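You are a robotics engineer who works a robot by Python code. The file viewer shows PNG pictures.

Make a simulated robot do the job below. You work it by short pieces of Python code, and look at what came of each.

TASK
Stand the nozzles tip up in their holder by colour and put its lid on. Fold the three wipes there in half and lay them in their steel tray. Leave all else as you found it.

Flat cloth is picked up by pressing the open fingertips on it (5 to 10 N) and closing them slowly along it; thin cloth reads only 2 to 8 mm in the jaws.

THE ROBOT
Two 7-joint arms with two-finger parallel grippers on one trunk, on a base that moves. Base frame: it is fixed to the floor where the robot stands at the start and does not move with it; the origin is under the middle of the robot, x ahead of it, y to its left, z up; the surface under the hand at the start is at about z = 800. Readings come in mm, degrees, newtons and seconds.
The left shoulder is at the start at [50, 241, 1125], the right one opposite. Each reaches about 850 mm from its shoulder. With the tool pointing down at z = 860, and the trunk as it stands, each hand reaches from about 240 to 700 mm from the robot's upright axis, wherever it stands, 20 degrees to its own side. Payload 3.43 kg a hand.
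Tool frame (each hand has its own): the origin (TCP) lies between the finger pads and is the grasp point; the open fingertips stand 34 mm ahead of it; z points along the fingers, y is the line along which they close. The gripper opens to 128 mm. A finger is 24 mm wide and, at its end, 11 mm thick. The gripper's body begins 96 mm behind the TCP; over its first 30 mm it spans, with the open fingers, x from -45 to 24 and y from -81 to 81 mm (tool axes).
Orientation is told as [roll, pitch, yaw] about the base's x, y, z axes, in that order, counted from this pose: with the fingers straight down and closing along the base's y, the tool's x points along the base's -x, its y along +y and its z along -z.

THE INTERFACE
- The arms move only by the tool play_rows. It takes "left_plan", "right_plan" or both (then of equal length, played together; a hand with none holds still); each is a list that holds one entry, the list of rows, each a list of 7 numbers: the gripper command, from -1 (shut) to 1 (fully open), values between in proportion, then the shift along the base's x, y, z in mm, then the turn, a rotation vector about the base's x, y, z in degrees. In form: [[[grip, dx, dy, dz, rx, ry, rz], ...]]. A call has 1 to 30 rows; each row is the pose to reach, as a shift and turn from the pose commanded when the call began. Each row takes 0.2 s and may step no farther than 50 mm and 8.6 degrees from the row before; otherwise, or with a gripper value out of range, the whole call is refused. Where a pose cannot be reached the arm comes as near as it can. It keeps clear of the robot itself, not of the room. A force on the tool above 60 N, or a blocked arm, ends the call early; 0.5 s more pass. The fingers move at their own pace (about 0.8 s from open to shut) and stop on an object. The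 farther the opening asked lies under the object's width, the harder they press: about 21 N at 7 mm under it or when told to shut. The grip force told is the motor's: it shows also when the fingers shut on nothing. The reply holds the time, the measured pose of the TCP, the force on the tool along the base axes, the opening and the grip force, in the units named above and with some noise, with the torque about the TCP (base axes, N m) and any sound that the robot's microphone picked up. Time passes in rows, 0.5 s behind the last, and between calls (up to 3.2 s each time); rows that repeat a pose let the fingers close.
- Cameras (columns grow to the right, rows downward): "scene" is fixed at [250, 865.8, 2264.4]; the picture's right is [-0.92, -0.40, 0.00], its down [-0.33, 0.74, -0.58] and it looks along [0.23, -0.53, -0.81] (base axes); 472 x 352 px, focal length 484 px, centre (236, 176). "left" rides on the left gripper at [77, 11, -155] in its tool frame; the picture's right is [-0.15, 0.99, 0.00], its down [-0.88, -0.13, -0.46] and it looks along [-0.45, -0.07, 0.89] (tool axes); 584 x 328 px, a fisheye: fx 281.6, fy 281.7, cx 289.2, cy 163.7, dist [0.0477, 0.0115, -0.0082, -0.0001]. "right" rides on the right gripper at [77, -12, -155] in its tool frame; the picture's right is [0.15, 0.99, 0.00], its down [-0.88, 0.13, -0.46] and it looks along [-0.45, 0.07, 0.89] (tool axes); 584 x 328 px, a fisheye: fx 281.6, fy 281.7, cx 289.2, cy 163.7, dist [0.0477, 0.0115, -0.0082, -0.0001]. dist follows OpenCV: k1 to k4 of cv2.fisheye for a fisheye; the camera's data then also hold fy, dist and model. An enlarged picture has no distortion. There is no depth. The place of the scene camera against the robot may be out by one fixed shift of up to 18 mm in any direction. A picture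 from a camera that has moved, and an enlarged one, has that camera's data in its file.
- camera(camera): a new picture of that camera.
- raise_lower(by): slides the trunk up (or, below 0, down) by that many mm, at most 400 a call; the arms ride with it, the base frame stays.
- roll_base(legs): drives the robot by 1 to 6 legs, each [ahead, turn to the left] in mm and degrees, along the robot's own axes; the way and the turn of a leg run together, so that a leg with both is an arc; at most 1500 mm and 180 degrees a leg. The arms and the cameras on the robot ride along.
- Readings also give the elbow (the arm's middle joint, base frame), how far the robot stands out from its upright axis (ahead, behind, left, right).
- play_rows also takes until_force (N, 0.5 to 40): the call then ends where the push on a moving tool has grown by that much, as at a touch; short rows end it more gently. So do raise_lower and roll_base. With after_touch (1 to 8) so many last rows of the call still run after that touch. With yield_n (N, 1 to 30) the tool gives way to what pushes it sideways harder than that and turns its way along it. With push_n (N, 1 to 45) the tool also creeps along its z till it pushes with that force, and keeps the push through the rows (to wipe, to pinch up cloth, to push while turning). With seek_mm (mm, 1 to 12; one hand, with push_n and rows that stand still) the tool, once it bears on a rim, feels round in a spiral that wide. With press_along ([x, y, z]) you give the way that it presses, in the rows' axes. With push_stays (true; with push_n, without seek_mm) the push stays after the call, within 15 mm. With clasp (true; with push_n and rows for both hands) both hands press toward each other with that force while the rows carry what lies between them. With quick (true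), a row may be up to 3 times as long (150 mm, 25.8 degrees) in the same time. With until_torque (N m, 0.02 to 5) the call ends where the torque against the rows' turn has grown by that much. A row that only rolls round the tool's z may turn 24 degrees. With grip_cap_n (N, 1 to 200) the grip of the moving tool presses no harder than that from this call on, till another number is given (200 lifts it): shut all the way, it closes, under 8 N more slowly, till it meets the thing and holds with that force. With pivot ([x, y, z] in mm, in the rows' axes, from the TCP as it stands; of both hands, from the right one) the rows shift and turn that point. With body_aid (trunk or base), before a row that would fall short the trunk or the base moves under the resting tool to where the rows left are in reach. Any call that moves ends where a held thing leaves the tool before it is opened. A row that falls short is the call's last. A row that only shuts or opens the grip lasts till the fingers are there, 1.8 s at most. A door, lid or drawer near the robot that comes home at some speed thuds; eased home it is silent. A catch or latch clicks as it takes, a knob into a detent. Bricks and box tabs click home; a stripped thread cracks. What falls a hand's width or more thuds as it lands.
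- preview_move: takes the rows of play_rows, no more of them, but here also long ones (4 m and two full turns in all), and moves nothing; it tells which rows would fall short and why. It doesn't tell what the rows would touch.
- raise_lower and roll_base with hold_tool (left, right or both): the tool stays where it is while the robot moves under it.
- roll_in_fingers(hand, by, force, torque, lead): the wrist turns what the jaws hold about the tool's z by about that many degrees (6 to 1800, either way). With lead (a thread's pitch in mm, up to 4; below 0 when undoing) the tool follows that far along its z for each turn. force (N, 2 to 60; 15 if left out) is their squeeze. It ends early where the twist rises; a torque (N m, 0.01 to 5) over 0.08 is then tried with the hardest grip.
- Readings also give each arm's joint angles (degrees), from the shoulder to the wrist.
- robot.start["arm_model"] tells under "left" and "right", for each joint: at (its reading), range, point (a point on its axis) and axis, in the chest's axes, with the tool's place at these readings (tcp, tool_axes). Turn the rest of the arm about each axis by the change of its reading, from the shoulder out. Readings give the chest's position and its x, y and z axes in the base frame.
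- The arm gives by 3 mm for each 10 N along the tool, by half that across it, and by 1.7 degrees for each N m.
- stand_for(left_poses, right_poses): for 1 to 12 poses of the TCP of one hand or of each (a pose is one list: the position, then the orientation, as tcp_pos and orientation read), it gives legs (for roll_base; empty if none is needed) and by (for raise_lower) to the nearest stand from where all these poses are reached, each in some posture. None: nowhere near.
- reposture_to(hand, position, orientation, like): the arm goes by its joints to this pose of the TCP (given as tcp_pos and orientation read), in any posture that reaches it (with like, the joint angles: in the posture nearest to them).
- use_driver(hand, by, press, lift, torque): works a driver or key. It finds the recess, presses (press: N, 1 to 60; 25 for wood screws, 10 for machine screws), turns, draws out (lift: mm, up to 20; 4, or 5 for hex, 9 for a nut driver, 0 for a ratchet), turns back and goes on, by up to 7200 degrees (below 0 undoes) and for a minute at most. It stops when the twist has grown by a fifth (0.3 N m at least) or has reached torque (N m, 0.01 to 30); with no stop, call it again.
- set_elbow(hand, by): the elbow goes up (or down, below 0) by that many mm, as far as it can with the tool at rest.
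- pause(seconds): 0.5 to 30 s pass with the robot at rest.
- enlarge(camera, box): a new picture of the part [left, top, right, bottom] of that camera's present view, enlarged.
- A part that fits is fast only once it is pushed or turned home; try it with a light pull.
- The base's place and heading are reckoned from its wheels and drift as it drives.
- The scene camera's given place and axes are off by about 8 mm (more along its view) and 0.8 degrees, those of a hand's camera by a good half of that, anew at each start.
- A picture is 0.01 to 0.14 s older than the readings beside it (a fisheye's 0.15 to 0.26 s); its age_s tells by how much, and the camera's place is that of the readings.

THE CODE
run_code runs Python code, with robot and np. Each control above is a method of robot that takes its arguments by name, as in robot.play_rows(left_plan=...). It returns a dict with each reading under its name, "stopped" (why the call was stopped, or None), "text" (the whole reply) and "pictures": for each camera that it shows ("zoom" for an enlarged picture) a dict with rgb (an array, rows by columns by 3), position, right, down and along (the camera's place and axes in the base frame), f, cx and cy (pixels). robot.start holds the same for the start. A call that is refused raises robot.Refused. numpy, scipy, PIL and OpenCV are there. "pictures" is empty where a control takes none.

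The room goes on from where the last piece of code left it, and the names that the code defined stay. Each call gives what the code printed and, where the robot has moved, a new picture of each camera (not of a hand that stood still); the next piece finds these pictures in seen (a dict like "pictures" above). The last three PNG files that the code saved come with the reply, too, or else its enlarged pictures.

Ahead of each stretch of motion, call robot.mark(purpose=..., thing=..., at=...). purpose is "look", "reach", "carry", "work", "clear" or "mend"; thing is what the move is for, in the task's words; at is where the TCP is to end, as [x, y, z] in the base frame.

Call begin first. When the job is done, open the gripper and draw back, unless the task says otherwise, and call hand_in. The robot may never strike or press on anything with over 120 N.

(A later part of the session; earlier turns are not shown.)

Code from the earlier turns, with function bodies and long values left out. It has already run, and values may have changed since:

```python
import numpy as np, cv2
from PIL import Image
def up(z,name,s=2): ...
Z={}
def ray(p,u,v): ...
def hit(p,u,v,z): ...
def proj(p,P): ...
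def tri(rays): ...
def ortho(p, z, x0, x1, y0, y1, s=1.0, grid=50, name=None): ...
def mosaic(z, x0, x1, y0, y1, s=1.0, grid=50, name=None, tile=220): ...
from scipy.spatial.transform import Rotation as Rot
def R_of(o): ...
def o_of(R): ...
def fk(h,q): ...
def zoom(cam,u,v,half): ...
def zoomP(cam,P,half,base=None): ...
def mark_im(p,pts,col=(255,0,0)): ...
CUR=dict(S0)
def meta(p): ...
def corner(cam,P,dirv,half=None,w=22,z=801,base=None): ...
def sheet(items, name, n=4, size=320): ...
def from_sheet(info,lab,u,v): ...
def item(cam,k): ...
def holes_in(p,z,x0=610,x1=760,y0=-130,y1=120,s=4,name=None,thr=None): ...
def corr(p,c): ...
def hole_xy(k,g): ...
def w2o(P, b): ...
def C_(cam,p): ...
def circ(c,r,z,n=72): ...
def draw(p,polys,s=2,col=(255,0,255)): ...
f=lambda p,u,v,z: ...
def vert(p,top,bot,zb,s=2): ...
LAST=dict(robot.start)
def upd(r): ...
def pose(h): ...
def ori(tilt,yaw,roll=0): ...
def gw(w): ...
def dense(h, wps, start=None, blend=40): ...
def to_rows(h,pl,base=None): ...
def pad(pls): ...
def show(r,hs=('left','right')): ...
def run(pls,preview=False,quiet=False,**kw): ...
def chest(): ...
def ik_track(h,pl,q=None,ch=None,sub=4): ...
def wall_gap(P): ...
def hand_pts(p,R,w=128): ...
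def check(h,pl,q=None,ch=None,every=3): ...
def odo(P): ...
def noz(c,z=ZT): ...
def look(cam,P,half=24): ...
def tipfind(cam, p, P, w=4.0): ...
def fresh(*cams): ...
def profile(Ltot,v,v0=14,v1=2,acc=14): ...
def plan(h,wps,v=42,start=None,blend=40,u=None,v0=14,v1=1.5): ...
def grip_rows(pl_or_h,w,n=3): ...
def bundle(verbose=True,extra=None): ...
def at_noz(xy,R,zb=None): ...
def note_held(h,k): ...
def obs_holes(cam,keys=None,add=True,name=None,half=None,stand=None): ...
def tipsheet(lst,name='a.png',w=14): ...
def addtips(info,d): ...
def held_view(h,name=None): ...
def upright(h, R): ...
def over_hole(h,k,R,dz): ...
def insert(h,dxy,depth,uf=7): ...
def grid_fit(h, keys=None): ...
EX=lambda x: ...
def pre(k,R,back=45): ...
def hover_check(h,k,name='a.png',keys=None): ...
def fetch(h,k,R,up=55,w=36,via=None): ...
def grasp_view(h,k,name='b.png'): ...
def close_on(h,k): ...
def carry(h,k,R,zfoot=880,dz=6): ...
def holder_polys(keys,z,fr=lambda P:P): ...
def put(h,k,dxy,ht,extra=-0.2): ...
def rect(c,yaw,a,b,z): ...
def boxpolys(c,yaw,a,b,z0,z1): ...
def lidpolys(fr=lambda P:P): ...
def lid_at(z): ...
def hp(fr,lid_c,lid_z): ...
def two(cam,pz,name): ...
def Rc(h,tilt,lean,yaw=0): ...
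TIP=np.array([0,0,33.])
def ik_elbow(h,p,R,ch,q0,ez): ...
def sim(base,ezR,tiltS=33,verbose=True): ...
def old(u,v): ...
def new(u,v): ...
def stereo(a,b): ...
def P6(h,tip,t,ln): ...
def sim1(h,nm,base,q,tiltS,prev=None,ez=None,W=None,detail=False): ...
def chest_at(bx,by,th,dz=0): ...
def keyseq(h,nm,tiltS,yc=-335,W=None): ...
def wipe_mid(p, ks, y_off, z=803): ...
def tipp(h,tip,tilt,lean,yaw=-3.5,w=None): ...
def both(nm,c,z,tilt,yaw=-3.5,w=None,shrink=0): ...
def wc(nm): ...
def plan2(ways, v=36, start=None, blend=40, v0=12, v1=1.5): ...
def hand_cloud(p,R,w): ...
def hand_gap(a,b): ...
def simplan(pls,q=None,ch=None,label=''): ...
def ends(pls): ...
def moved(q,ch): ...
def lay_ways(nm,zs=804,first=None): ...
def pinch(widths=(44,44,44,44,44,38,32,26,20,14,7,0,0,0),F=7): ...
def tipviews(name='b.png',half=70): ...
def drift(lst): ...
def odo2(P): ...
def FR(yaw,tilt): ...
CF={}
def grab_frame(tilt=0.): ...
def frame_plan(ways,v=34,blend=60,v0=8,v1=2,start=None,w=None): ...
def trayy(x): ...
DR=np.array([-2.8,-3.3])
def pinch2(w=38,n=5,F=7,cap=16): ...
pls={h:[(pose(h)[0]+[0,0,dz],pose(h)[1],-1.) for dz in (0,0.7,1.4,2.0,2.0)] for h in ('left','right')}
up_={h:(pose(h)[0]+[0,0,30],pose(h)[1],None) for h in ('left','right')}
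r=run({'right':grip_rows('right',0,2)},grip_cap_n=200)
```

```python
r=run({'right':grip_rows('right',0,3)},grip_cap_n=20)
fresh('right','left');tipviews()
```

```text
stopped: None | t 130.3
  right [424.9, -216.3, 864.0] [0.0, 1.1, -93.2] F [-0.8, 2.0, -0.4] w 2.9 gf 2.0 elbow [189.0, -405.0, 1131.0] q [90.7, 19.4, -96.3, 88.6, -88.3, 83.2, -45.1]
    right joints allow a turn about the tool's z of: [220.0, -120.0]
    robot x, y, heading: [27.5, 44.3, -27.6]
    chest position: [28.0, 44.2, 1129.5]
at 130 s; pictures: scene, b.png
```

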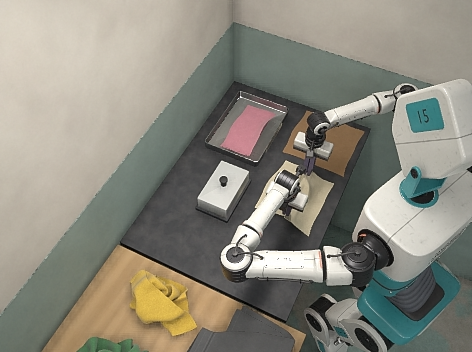

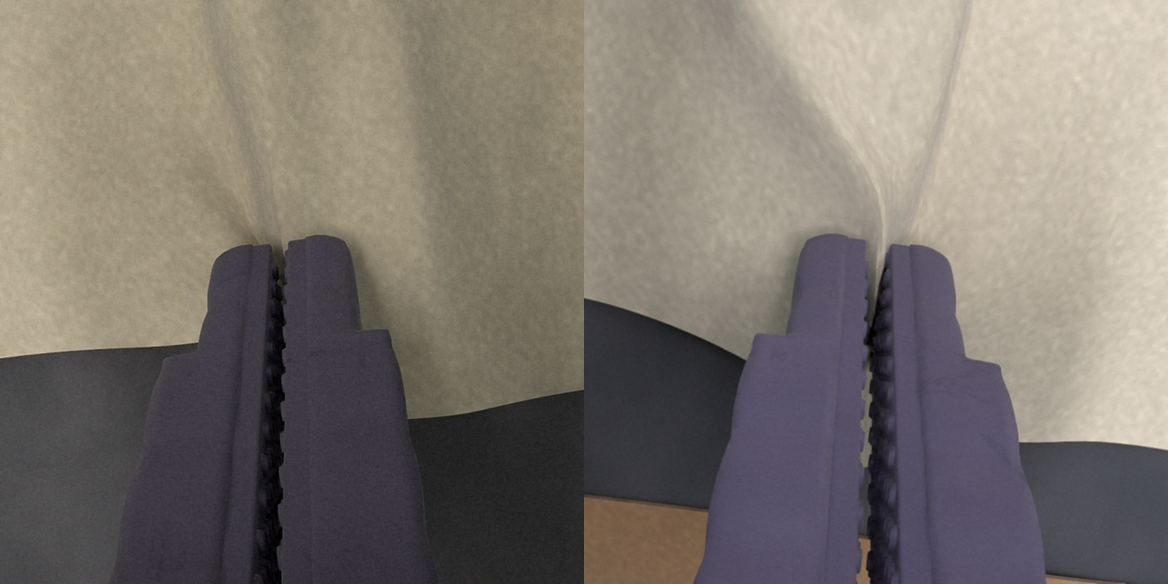

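```python
up_={h:(pose(h)[0]+[0,s*1.0,135],pose(h)[1],None) for h,s in (('left',-1),('right',1))}
r=run(plan2([up_],v=20,v0=6,v1=3))
fresh('scene','left','right');tipviews(half=90);Z['p']=up(robot.enlarge(camera='scene',box=[230,120,360,230]),'a.png')
```

```text
stopped: None | t 132.6
  left [436.1, -15.3, 1001.7] [-0.1, 13.0, 86.4] F [3.4, -0.5, -0.3] w 1.6 gf 20.9 elbow [479.0, 325.0, 1154.0] q [94.9, 47.6, -75.2, 120.2, -79.6, 91.3, 7.9]
  right [423.7, -215.0, 999.6] [0.0, 1.1, -93.2] F [0.0, 0.7, -0.1] w 2.9 gf 2.3 elbow [185.0, -399.0, 1196.0] q [102.4, 18.6, -87.8, 85.7, -77.9, 96.1, -46.0]
    left joints allow a turn about the tool's z of: [180.0, -160.0]
    right joints allow a turn about the tool's z of: [240.0, -120.0]
    robot x, y, heading: [27.5, 44.3, -27.6]
    chest position: [27.9, 44.2, 1130.4]
at 135 s; pictures: scene, right, left, b.png, a.png
```

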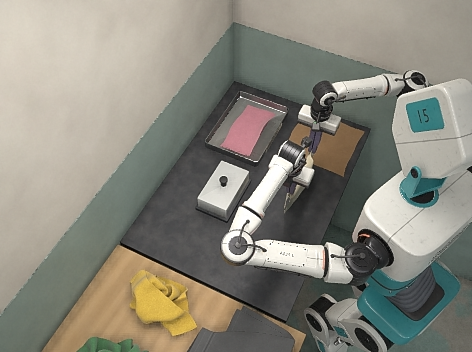

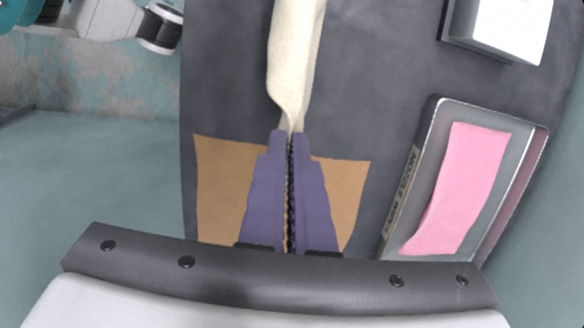

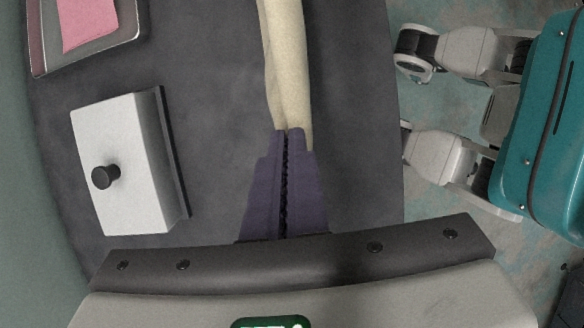

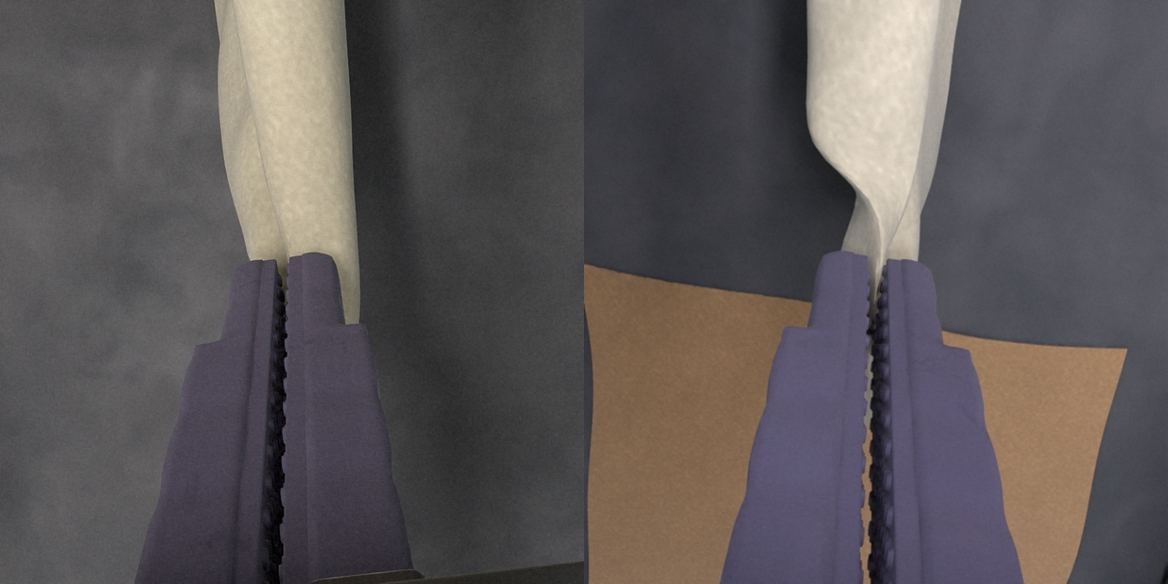

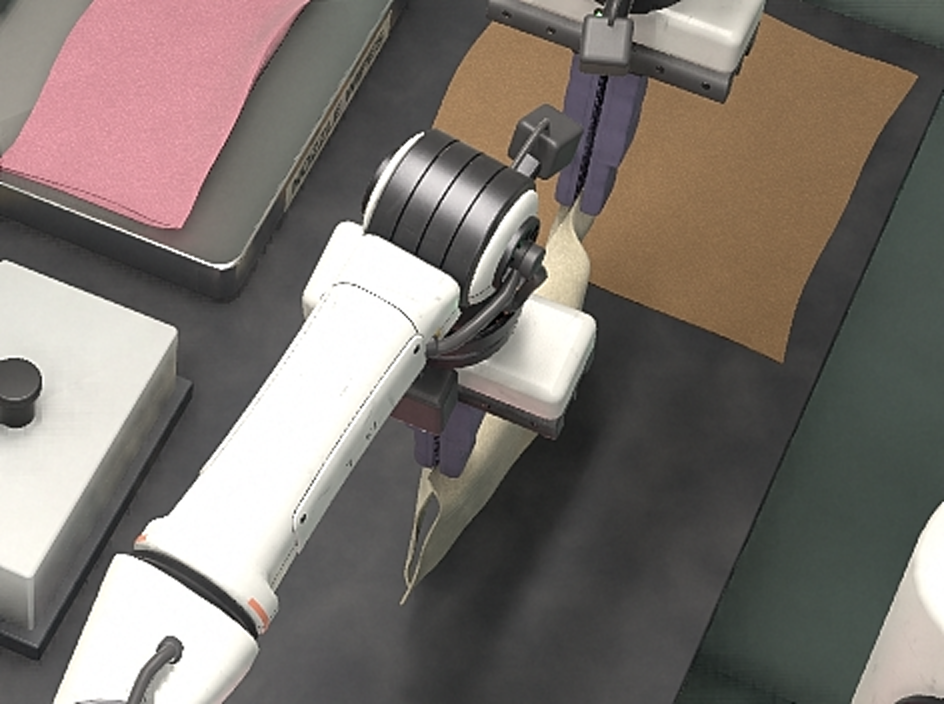

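```python
grab_frame()
hd=np.radians(LAST['robot x, y, heading'][2]);RV=95*np.array([np.cos(hd),np.sin(hd)])
B1,X1=frame_plan([(540,-225,1003,-6,10),(772-RV[0],trayy(772)-RV[1],975,-2.6,34)],v=30)
simplan(B1,label='carry');print(X1[::2].round())
r=run(B1)
if r['stopped'] is None and r['right_width']>2 :
    r=upd(robot.roll_base(legs=[[95,0]]));show(r)
fresh('scene','left','right');tipviews(half=150);Z['t']=up(robot.enlarge(camera='scene',box=[196,70,306,164]),'a.png')
```

```text
frame [ 429.71 -118.54  968.08   -3.57    0.  ]
carry left 16 rows err 0.3 elbow gap 651 (row 15) end [ 481.  154. 1166.] hand gap 305 qmin [  95.   16.  -89.   69. -115.   75.  -13.] qmax [ 99.  47. -75. 119. -80.  92.   7.]
carry right 16 rows err 0.3 elbow gap 85 (row 1) end [ 246. -314. 1162.] hand gap 115 qmin [  95.   -1.  -88.   15.  -90.   64. -101.] qmax [103.  19. -83.  85. -78.  96. -47.]
    hands apart 36
[[ 435. -124.  970.   -4.    0.]
 [ 463. -150.  979.   -4.    3.]
 [ 502. -188.  991.   -5.    7.]
 [ 542. -221.  998.   -6.   11.]
 [ 584. -248.  995.   -5.   17.]
 [ 628. -270.  986.   -4.   24.]
 [ 670. -292.  978.   -3.   31.]
 [ 686. -300.  975.   -3.   34.]]
stopped: None | t 139.0
  left [674.2, -197.1, 1002.3] [-34.5, 10.8, 80.2] F [1.7, -1.2, 2.5] w 1.6 gf 21.1 elbow [481.0, 153.0, 1162.0] q [96.1, 15.3, -87.9, 68.4, -115.9, 75.6, -13.4]
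  right [666.9, -397.0, 1000.8] [34.1, 0.8, -91.9] F [-1.9, 0.9, -1.2] w 2.9 gf 2.1 elbow [251.0, -301.9, 1163.0] q [96.3, -3.0, -89.3, 9.9, -80.8, 63.2, -103.8]
    left joints allow a turn about the tool's z of: [160.0, -210.0]
    right joints allow a turn about the tool's z of: [280.0, -70.0]
    robot x, y, heading: [27.5, 44.3, -27.6]
    chest position: [28.1, 44.4, 1128.9]
stopped: None | t 140.6
  left [757.4, -239.2, 1002.4] [-34.5, 10.8, 80.2] F [1.1, -1.8, 1.9] w 1.6 gf 20.4 elbow [563.0, 111.0, 1162.0] q [96.2, 15.4, -87.8, 68.4, -115.8, 75.6, -13.4]
  right [749.7, -439.6, 1000.1] [34.0, 0.8, -91.9] F [-2.1, 0.5, 0.0] w 2.9 gf 2.2 elbow [334.0, -342.0, 1163.0] q [96.4, -3.3, -90.0, 9.1, -79.8, 63.3, -104.3]
    robot x, y, heading: [109.6, -1.3, -27.2]
    chest position: [111.1, 1.8, 1128.8]
at 143 s; pictures: scene, right, left, b.png, a.png
```

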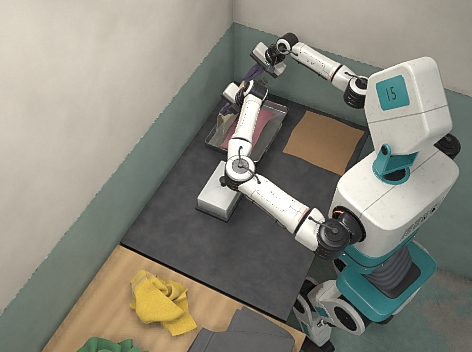

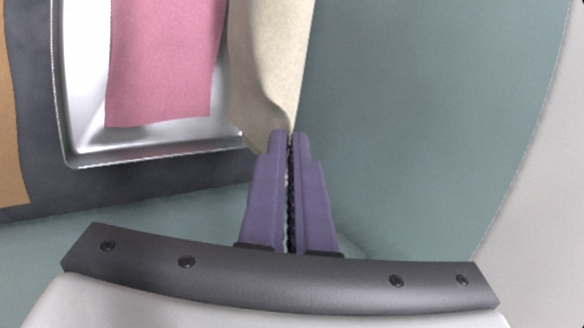

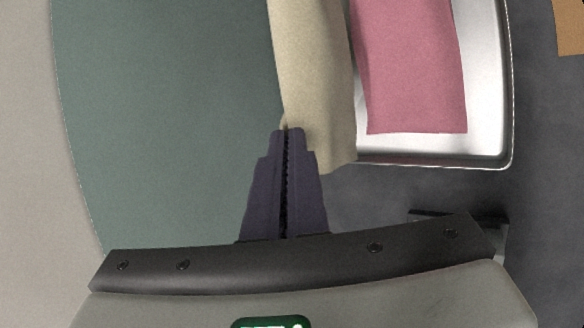

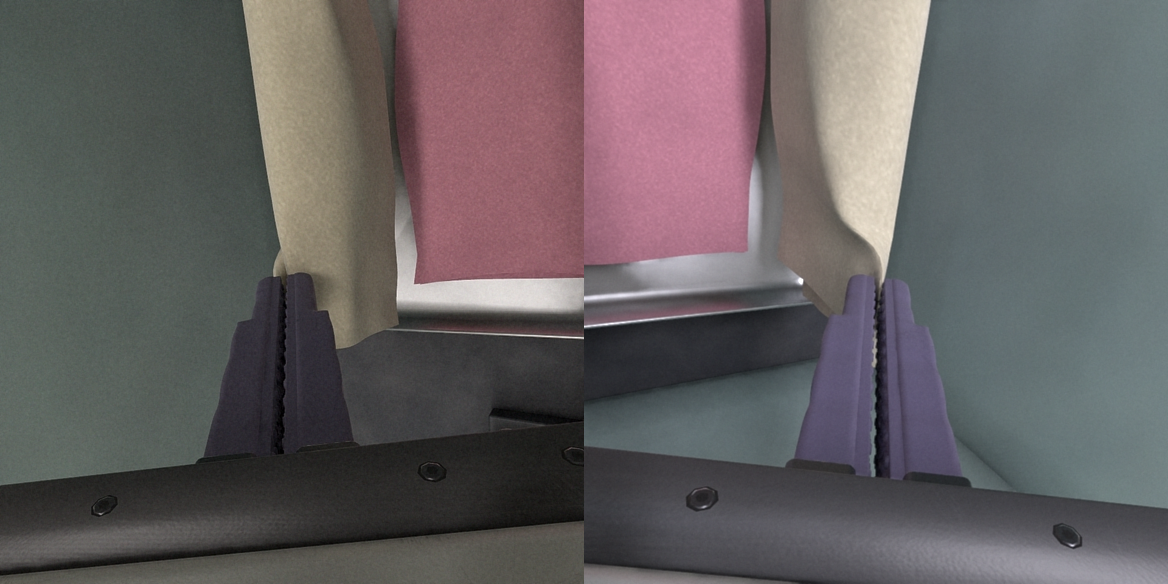

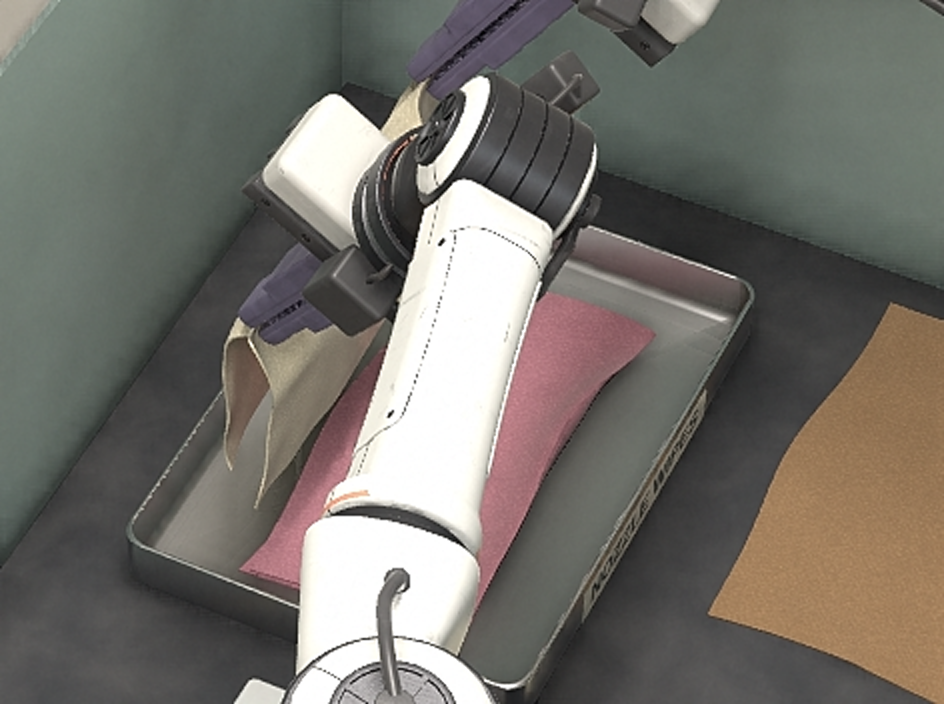

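```python
pt=C_('scene',Z['t'])
def tipcam(h,half=150): return C_(h,look(h,pose(h)[0]+pose(h)[1]@TIP,half))
ql=tipcam('left');qr=tipcam('right')
print('pink FL scene',hit(pt,240/2,571/2,806),'left cam',hit(ql,416,283,806))
print('pink fold R scene',hit(pt,656/2,334/2,808),'pink FR right cam',hit(qr,748-584,251,806))
print('pink far edge mid, left cam',hit(ql,396,100,806),'right cam',hit(qr,766-584,60,806))
o1,d1=ray(pt,256/2,508/2);o2,d2=ray(ql,396,325)
print('near layer left corner',tri([(o1+[*DR,0],d1),(o2,d2)]))
print('far layer left corner',[hit(pt,230/2,470/2,z)+[*DR,0] for z in (850,860,870)])
print('right corner',[hit(qr,779-584,263,z) for z in (850,860,870)])
grab_frame(34)
Image.fromarray(np.hstack([ql['rgb'],qr['rgb']])).save('b.png')
```

```text
pink FL scene [ 782.79 -215.19  806.  ] left cam [ 780.58 -221.78  806.  ]
pink fold R scene [ 644.1  -458.73  808.  ] pink FR right cam [ 765.66 -470.17  806.  ]
pink far edge mid, left cam [ 780.04 -355.14  806.  ] right cam [ 780.66 -344.57  806.  ]
near layer left corner (array([ 766.4 , -207.24,  877.1 ]), [np.float64(2.287864180339576), np.float64(2.2878641803396)])
far layer left corner [array([ 796.96, -245.08,  850.  ]), array([ 793.1 , -237.27,  860.  ]), array([ 789.24, -229.46,  870.  ])]
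right corner [array([ 771.77, -465.03,  850.  ]), array([ 767.55, -461.14,  860.  ]), array([ 763.33, -457.26,  870.  ])]
frame [ 771.55 -343.62  974.21   -2.02   34.  ]
at 143 s; pictures: b.png
```

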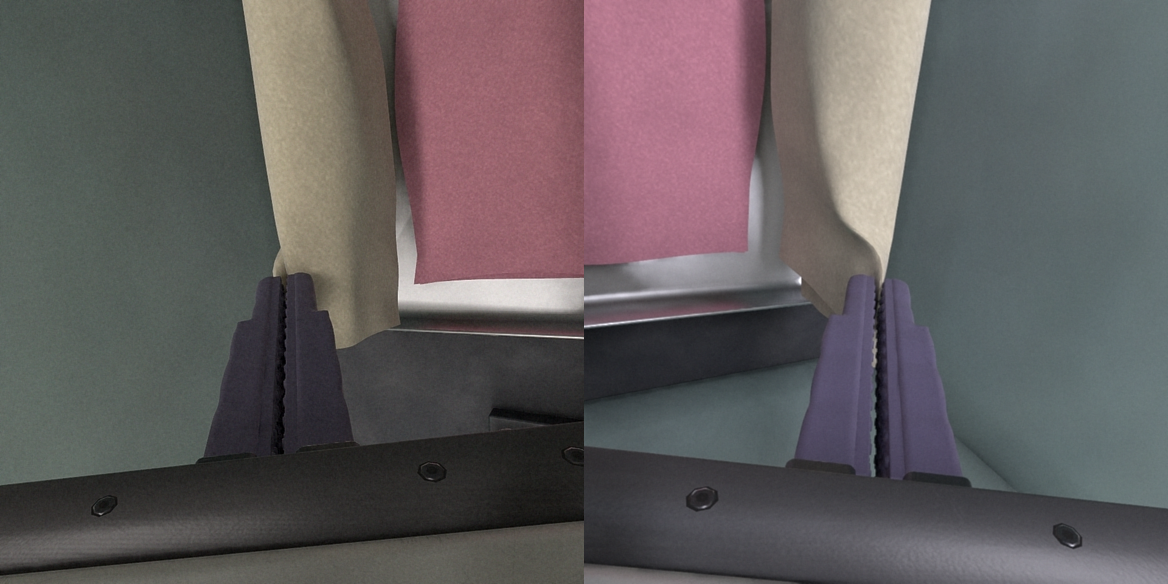

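```python
ty=lambda x:trayy(x)-1
B2,X2=frame_plan([(778,ty(778),928,-2.6,37),(771,ty(771),913,-2.6,36),(746,ty(746),901,-2.6,33),(660,ty(660),825,-2.6,20)],v=15,blend=7,v0=7)
simplan(B2,label='lay');run(B2,preview=True);
```

```text
lay left 17 rows err 0.2 elbow gap 612 (row 0) end [ 566.  120. 1094.] hand gap 265 qmin [  83.   16.  -92.   69. -122.   70.  -13.] qmax [  96.   17.  -88.   81. -116.   75.   -0.]
lay right 17 rows err 0.3 elbow gap 35 (row 16) end [ 267. -453. 1123.] hand gap 76 qmin [  90.    0. -101.   16.  -87.   53. -101.] qmax [ 96.  21. -91.  56. -81.  62. -79.]
    hands apart 37
17 rows: every row is in reach
at 143 s; pictures: scene
```

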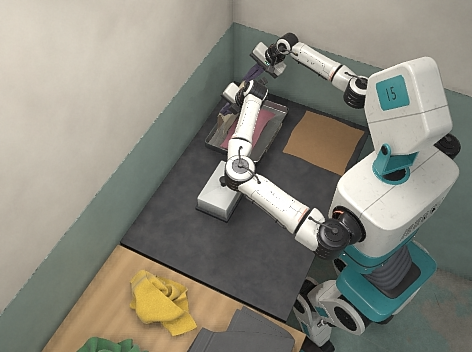

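```python
r=run(B2);CF['now']=X2[-1]
fresh('scene','left','right');tipviews(half=160);Z['t']=up(robot.enlarge(camera='scene',box=[196,76,306,170]),'a.png')
```

```text
stopped: None | t 147.5
  left [654.2, -236.9, 857.1] [-20.2, 12.2, 82.6] F [0.8, -0.4, 0.9] w 1.6 gf 20.9 elbow [566.0, 120.0, 1093.0] q [83.3, 17.1, -90.4, 80.9, -115.6, 73.4, -0.5]
  right [643.6, -436.0, 854.2] [20.0, 0.7, -92.7] F [0.3, 0.8, 0.7] w 2.9 gf 2.2 elbow [266.0, -453.0, 1123.0] q [89.8, 20.9, -101.2, 56.1, -87.0, 60.7, -78.7]
    left joints allow a turn about the tool's z of: [170.0, -200.0]
    right joints allow a turn about the tool's z of: [250.0, -90.0]
    robot x, y, heading: [110.0, -1.5, -27.2]
    chest position: [111.2, 1.7, 1128.2]
at 148 s; pictures: scene, right, left, b.png, a.png
```

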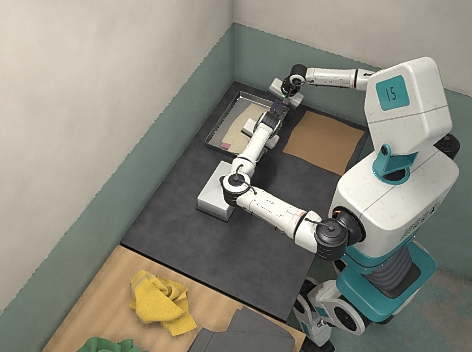

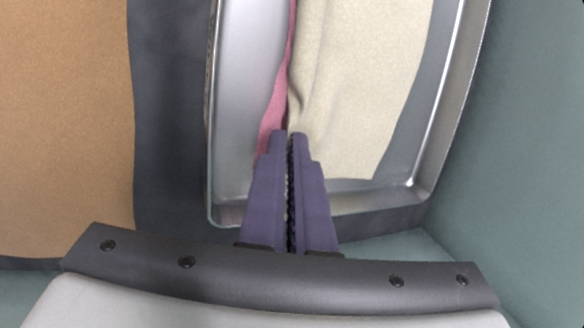

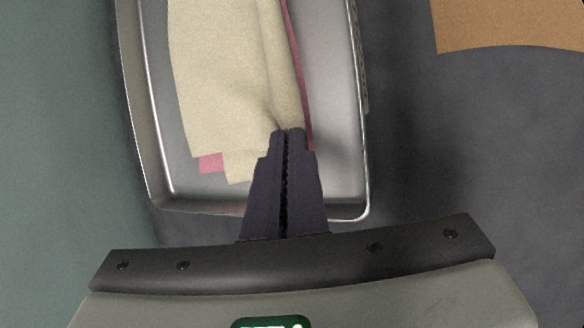

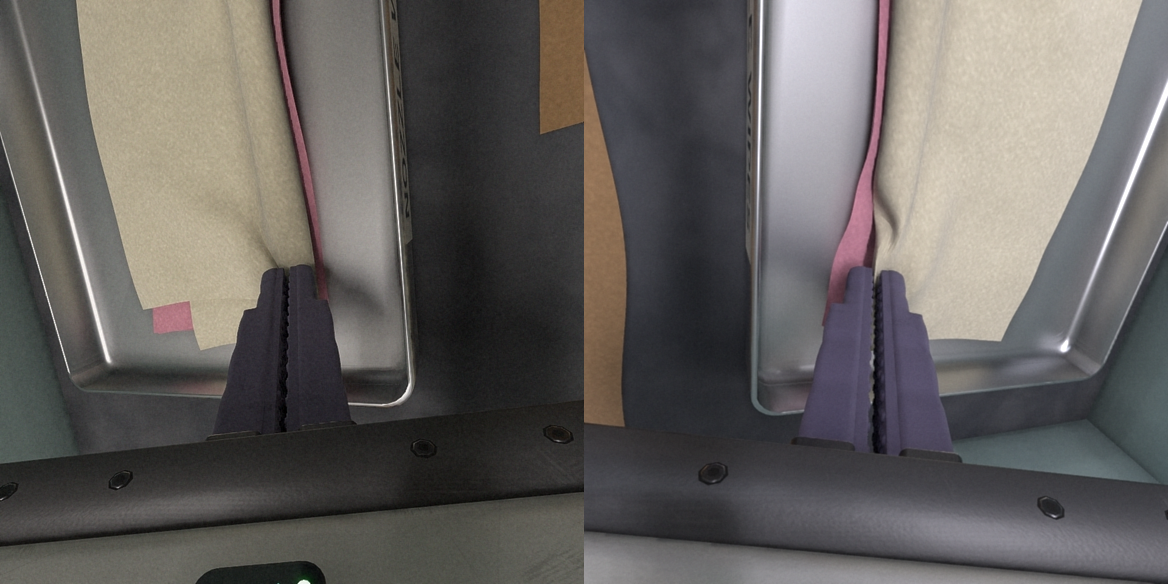

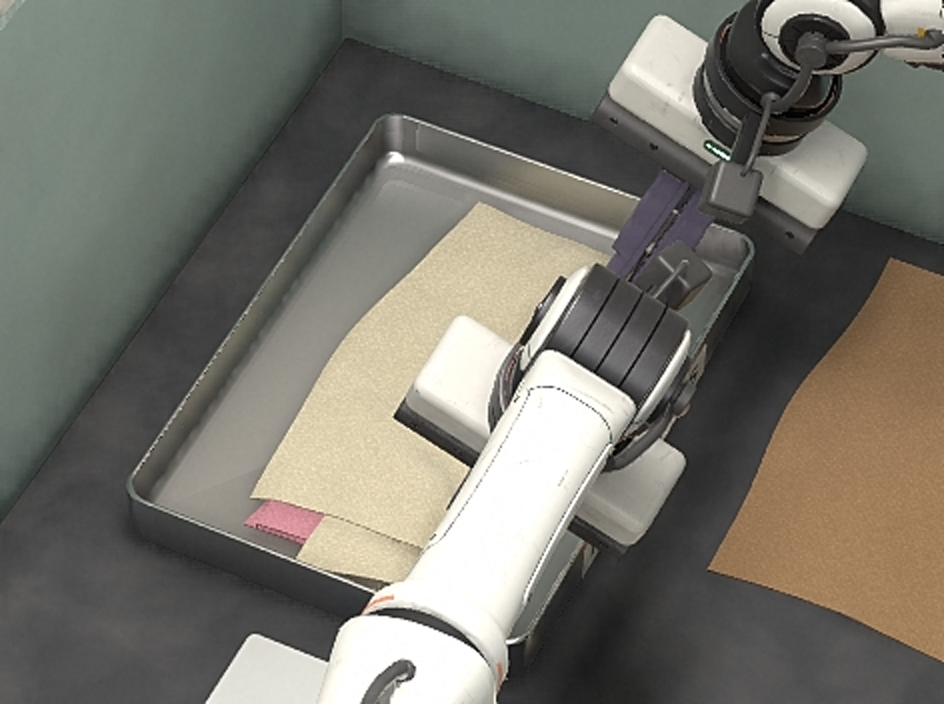

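```python
pt=C_('scene',Z['t']);ql=tipcam('left',160);qr=tipcam('right',160)
print('top L',hit(ql,142,309,811),'bottom L',hit(ql,201,350,808),'pink L',hit(ql,155,333,806))
print('top R',hit(qr,1001-584,341,809),'scene',hit(pt,480/2,203/2,809)+[*DR,0])
for h in ('left','right'): print(h,pose(h)[0]+pose(h)[1]@TIP)
a=look('right',[735,-475,808],50);b=look('left',[700,-225,810],60)
Image.fromarray(np.hstack([a['rgb'],b['rgb']])).save('a.png')
pz=look('scene',[690,-225,812],20);Image.fromarray(draw(pz,[],2)).save('b.png')
pz=look('scene',[715,-470,812],20);Image.fromarray(draw(pz,[],2)).save('c.png')
```

```text
top L [ 781.   -240.65  811.  ] bottom L [ 744.59 -208.63  808.  ] pink L [ 780.28 -222.21  806.  ]
top R [ 752.06 -485.21  809.  ] scene [ 754.18 -482.34  809.  ]
left [ 664.66 -244.86  826.83]
right [ 654.89 -436.15  823.19]
at 148 s; pictures: a.png, b.png, c.png
```

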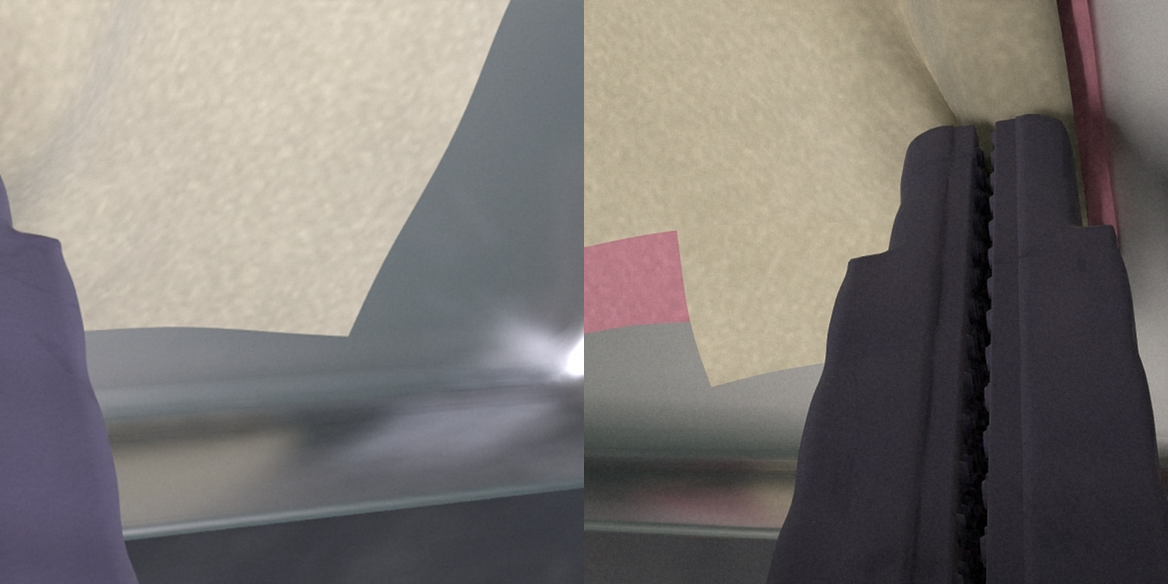

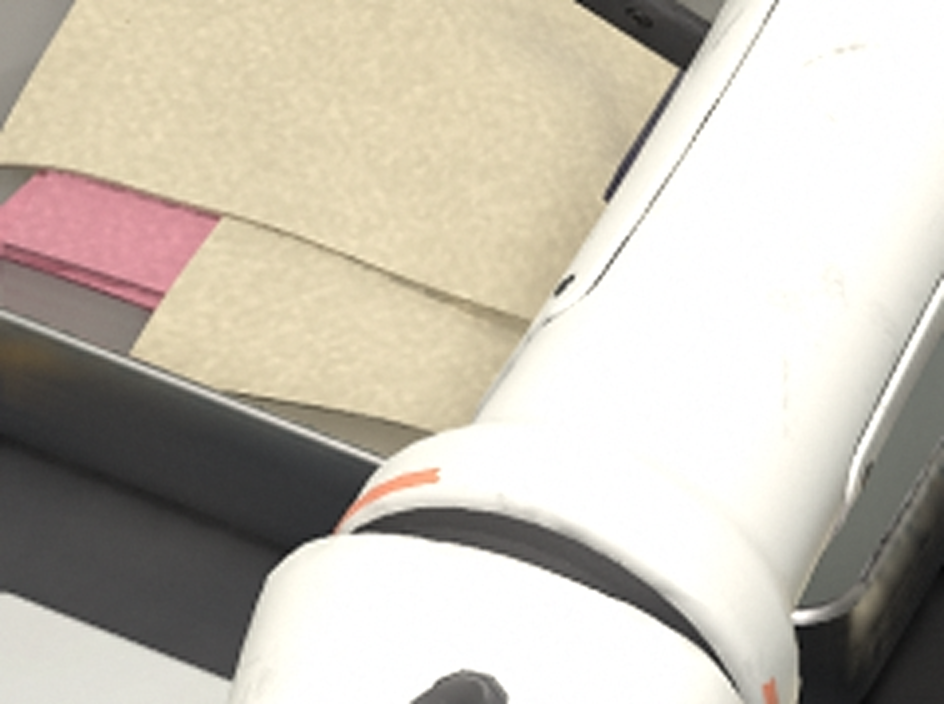

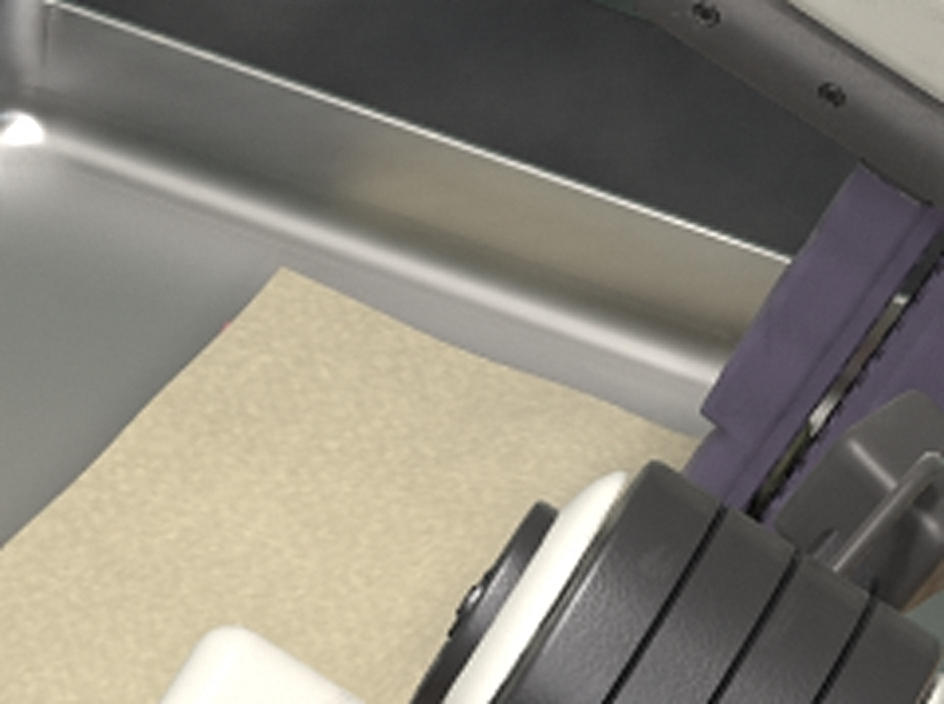

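```python
grab_frame(20);x=CF['now'];tr_=pose('right')[0]+pose('right')[1]@TIP
ways=[]
for a in (3.7,7.4):
    c=tr_+Rot.from_euler('z',a,degrees=True).apply(x[:3]-tr_)
    ways.append((c[0],c[1],x[2]+a*.35,x[3]+a,20-a*.6))
M1,XM=frame_plan(ways,v=5,v0=3,blend=5)
print([(p+R@TIP).round() for p,R,g in M1['left']]);simplan(M1,label='roll')
robot.mark(purpose='mend',thing="straighten the cream wipe's fold",at=[float(a) for a in M1['left'][-1][0]])
r=run(M1);CF['now']=XM[-1]
fresh('scene','left','right');tipviews(half=160);Z['t']=up(robot.enlarge(camera='scene',box=[196,76,306,170]),'a.png')
```

```text
frame [ 659.77 -340.51  825.01   -2.92   20.  ]
[array([ 663., -245.,  827.]), array([ 660., -245.,  827.]), array([ 657., -245.,  828.]), array([ 654., -245.,  828.]), array([ 651., -245.,  828.]), array([ 647., -245.,  829.]), array([ 644., -245.,  829.]), array([ 641., -245.,  829.]), array([ 640., -245.,  829.])]
roll left 9 rows err 0.0 elbow gap 611 (row 8) end [ 563.  110. 1093.] hand gap 253 qmin [  83.   15.  -90.   81. -115.   74.    0.] qmax [  83.   17.  -89.   81. -113.   78.    8.]
roll right 9 rows err 0.2 elbow gap 36 (row 0) end [ 285. -433. 1120.] hand gap 61 qmin [  89.   16. -101.   45.  -87.   61.  -93.] qmax [ 90.  21. -99.  55. -82.  67. -80.]
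    hands apart 35
stopped: None | t 149.7
  left [631.1, -239.0, 860.2] [-16.1, 12.8, 90.7] F [2.0, 0.7, 0.6] w 1.6 gf 21.4 elbow [564.0, 111.1, 1093.0] q [83.2, 15.4, -89.0, 81.6, -113.8, 77.3, 8.2]
  right [645.6, -437.8, 858.1] [15.7, 0.6, -85.5] F [0.1, 1.2, 0.5] w 2.9 gf 2.7 elbow [284.0, -434.0, 1121.0] q [89.2, 16.1, -99.0, 45.4, -82.6, 67.2, -93.1]
    left joints allow a turn about the tool's z of: [180.0, -190.0]
    right joints allow a turn about the tool's z of: [270.0, -70.0]
    robot x, y, heading: [110.0, -1.5, -27.2]
    chest position: [111.1, 1.7, 1128.2]
at 150 s; pictures: scene, right, left, b.png, a.png
```

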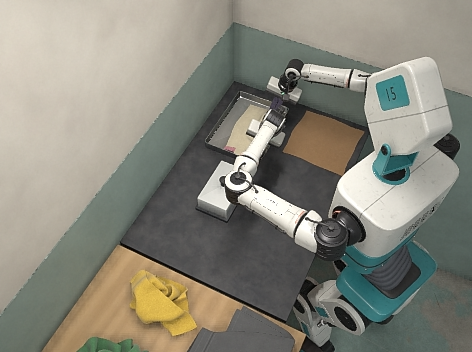

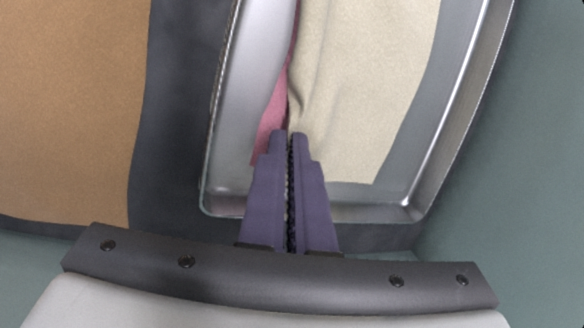

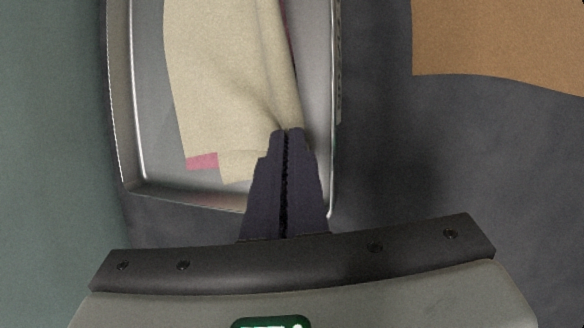

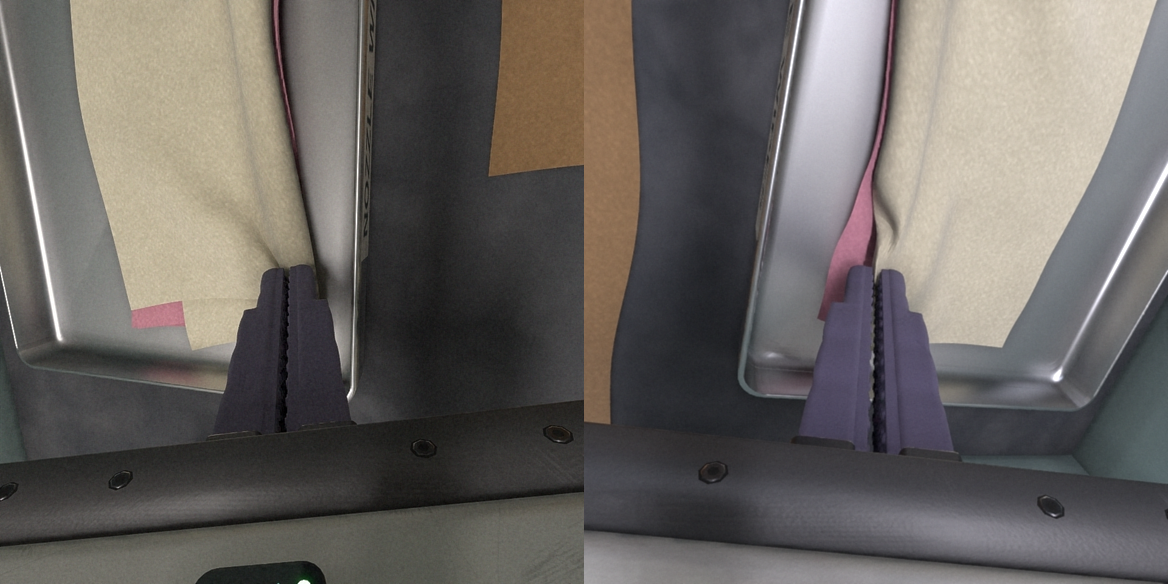

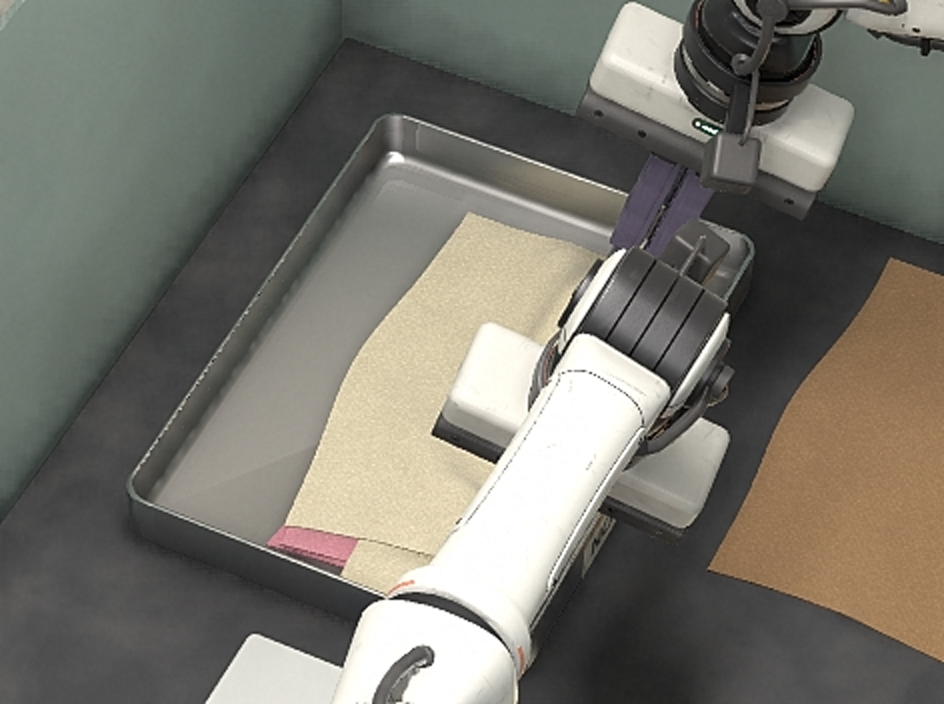

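```python
x=CF['now']
M2,XM=frame_plan([(700,-337,880,4.4,28),(752,-335,930,3,42),(772,-340,950,-2.6,46)],v=17,v0=6,blend=20)
simplan(M2,label='peel')
r=run(M2);CF['now']=XM[-1]
fresh('scene','left','right');tipviews(half=150);Z['t']=up(robot.enlarge(camera='scene',box=[196,70,306,164]),'a.png')
```

```text
peel left 16 rows err 0.2 elbow gap 611 (row 4) end [ 568.  124. 1149.] hand gap 253 qmin [  84.   15.  -95.   81. -131.   73.   -0.] qmax [  94.   18.  -89.   82. -114.   80.    8.]
peel right 16 rows err 0.3 elbow gap 45 (row 14) end [ 275. -444. 1145.] hand gap 60 qmin [ 89.  16. -99.  45. -92.  42. -93.] qmax [ 94.  19. -94.  53. -82.  67. -77.]
    hands apart 35
stopped: None | t 154.0
  left [751.5, -235.1, 974.1] [-46.1, 8.9, 78.2] F [1.1, -0.3, 1.8] w 1.6 gf 21.0 elbow [568.0, 124.0, 1149.1] q [94.2, 18.0, -94.8, 80.7, -130.9, 73.2, -0.2]
  right [744.6, -434.8, 971.1] [45.8, 0.7, -91.6] F [-1.0, -2.9, -0.6] w 2.9 gf 2.3 elbow [275.0, -444.0, 1143.0] q [93.2, 18.5, -95.6, 52.1, -92.3, 42.9, -78.7]
    left joints allow a turn about the tool's z of: [190.0, -200.0]
    right joints allow a turn about the tool's z of: [250.0, -90.0]
    robot x, y, heading: [110.0, -1.5, -27.2]
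    chest position: [111.1, 1.7, 1128.2]
at 154 s; pictures: scene, right, left, b.png, a.png
```

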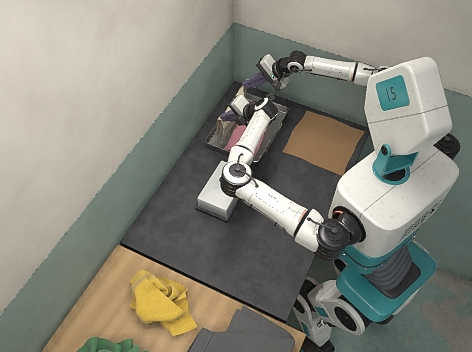

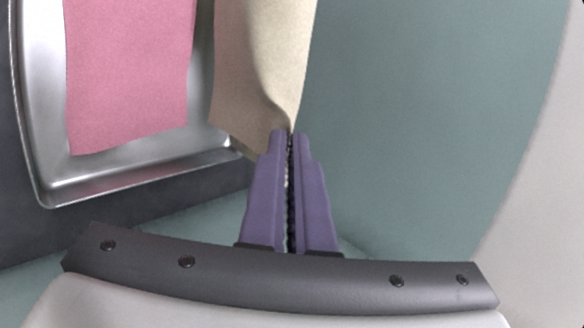

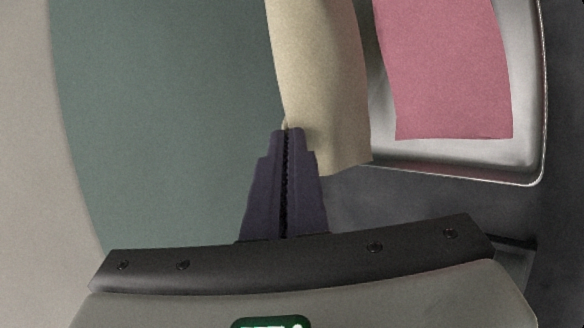

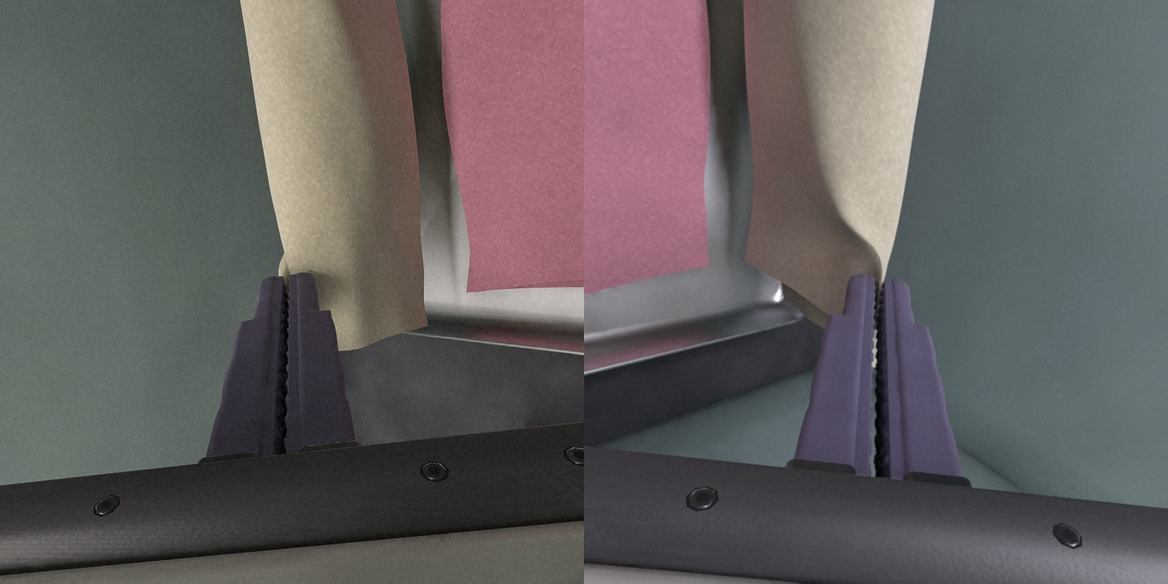

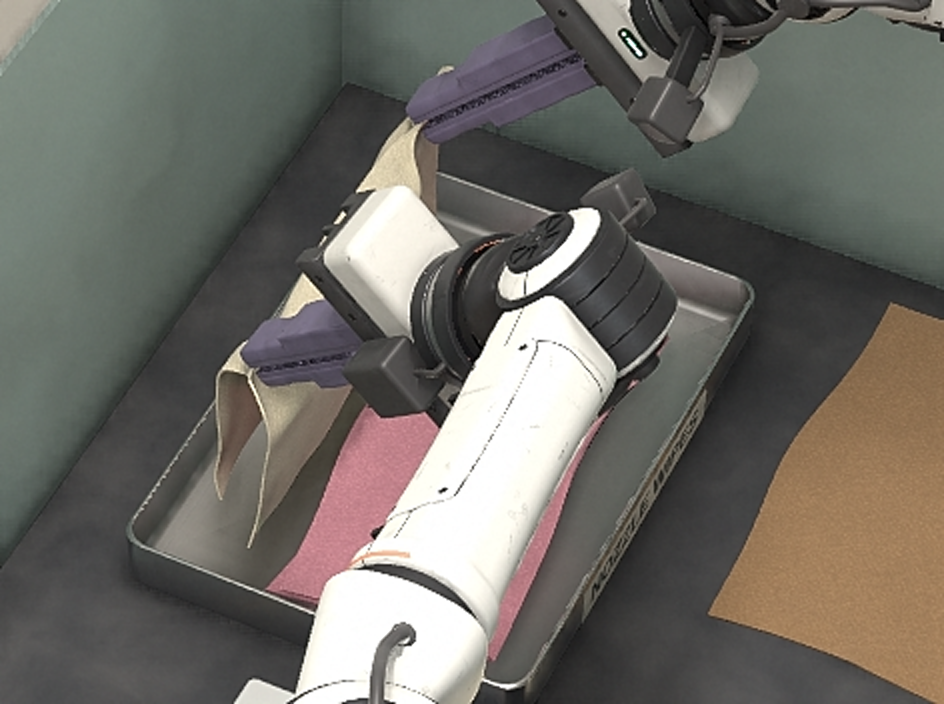

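```python
pt=C_('scene',Z['t']);ql=tipcam('left',150);qr=tipcam('right',150)
D3=np.array([*DR,0])
def sray(uv): o,d=ray(pt,uv[0]/2,uv[1]/2);return o+D3,d
print('tips',[(pose(h)[0]+pose(h)[1]@TIP).round() for h in ('left','right')])
print('near L',tri([sray((249,548)),ray(ql,427,325)]))
print('far L',[(hit(pt,219/2,500/2,z)+D3).round() for z in (825,835,845,855)])
print('near R',[hit(qr,745-584,261,z).round() for z in (825,835,845,855)])
print('pink FL',tri([sray((268,590)),ray(ql,467,291)]),hit(ql,467,291,806))
print('pink FR',hit(qr,708-584,266,806))
ortho(C_('left',CUR['left']),806,590,860,-400,-160,4,name='a.png');ortho(C_('right',CUR['right']),806,590,860,-520,-280,4,name='b.png')
Image.fromarray(draw(zoom('right',225,135,40),[],1.5 if 0 else 2)).save('c.png')
```

```text
tips [array([ 774., -243.,  951.]), array([ 768., -435.,  948.])]
near L (array([ 767.86, -202.84,  849.39]), [np.float64(1.437140334228957), np.float64(1.4371403342288653)])
far L [array([ 803., -244.,  825.]), array([ 799., -236.,  835.]), array([ 795., -228.,  845.]), array([ 792., -221.,  855.])]
near R [array([ 773., -457.,  825.]), array([ 767., -453.,  835.]), array([ 762., -449.,  845.]), array([ 756., -445.,  855.])]
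pink FL (array([ 763.46, -214.73,  804.36]), [np.float64(1.45146791133899), np.float64(1.4514679113391982)]) [ 764.21 -215.18  806.  ]
pink FR [ 757.49 -464.2   806.  ]
at 154 s; pictures: a.png, b.png, c.png
```

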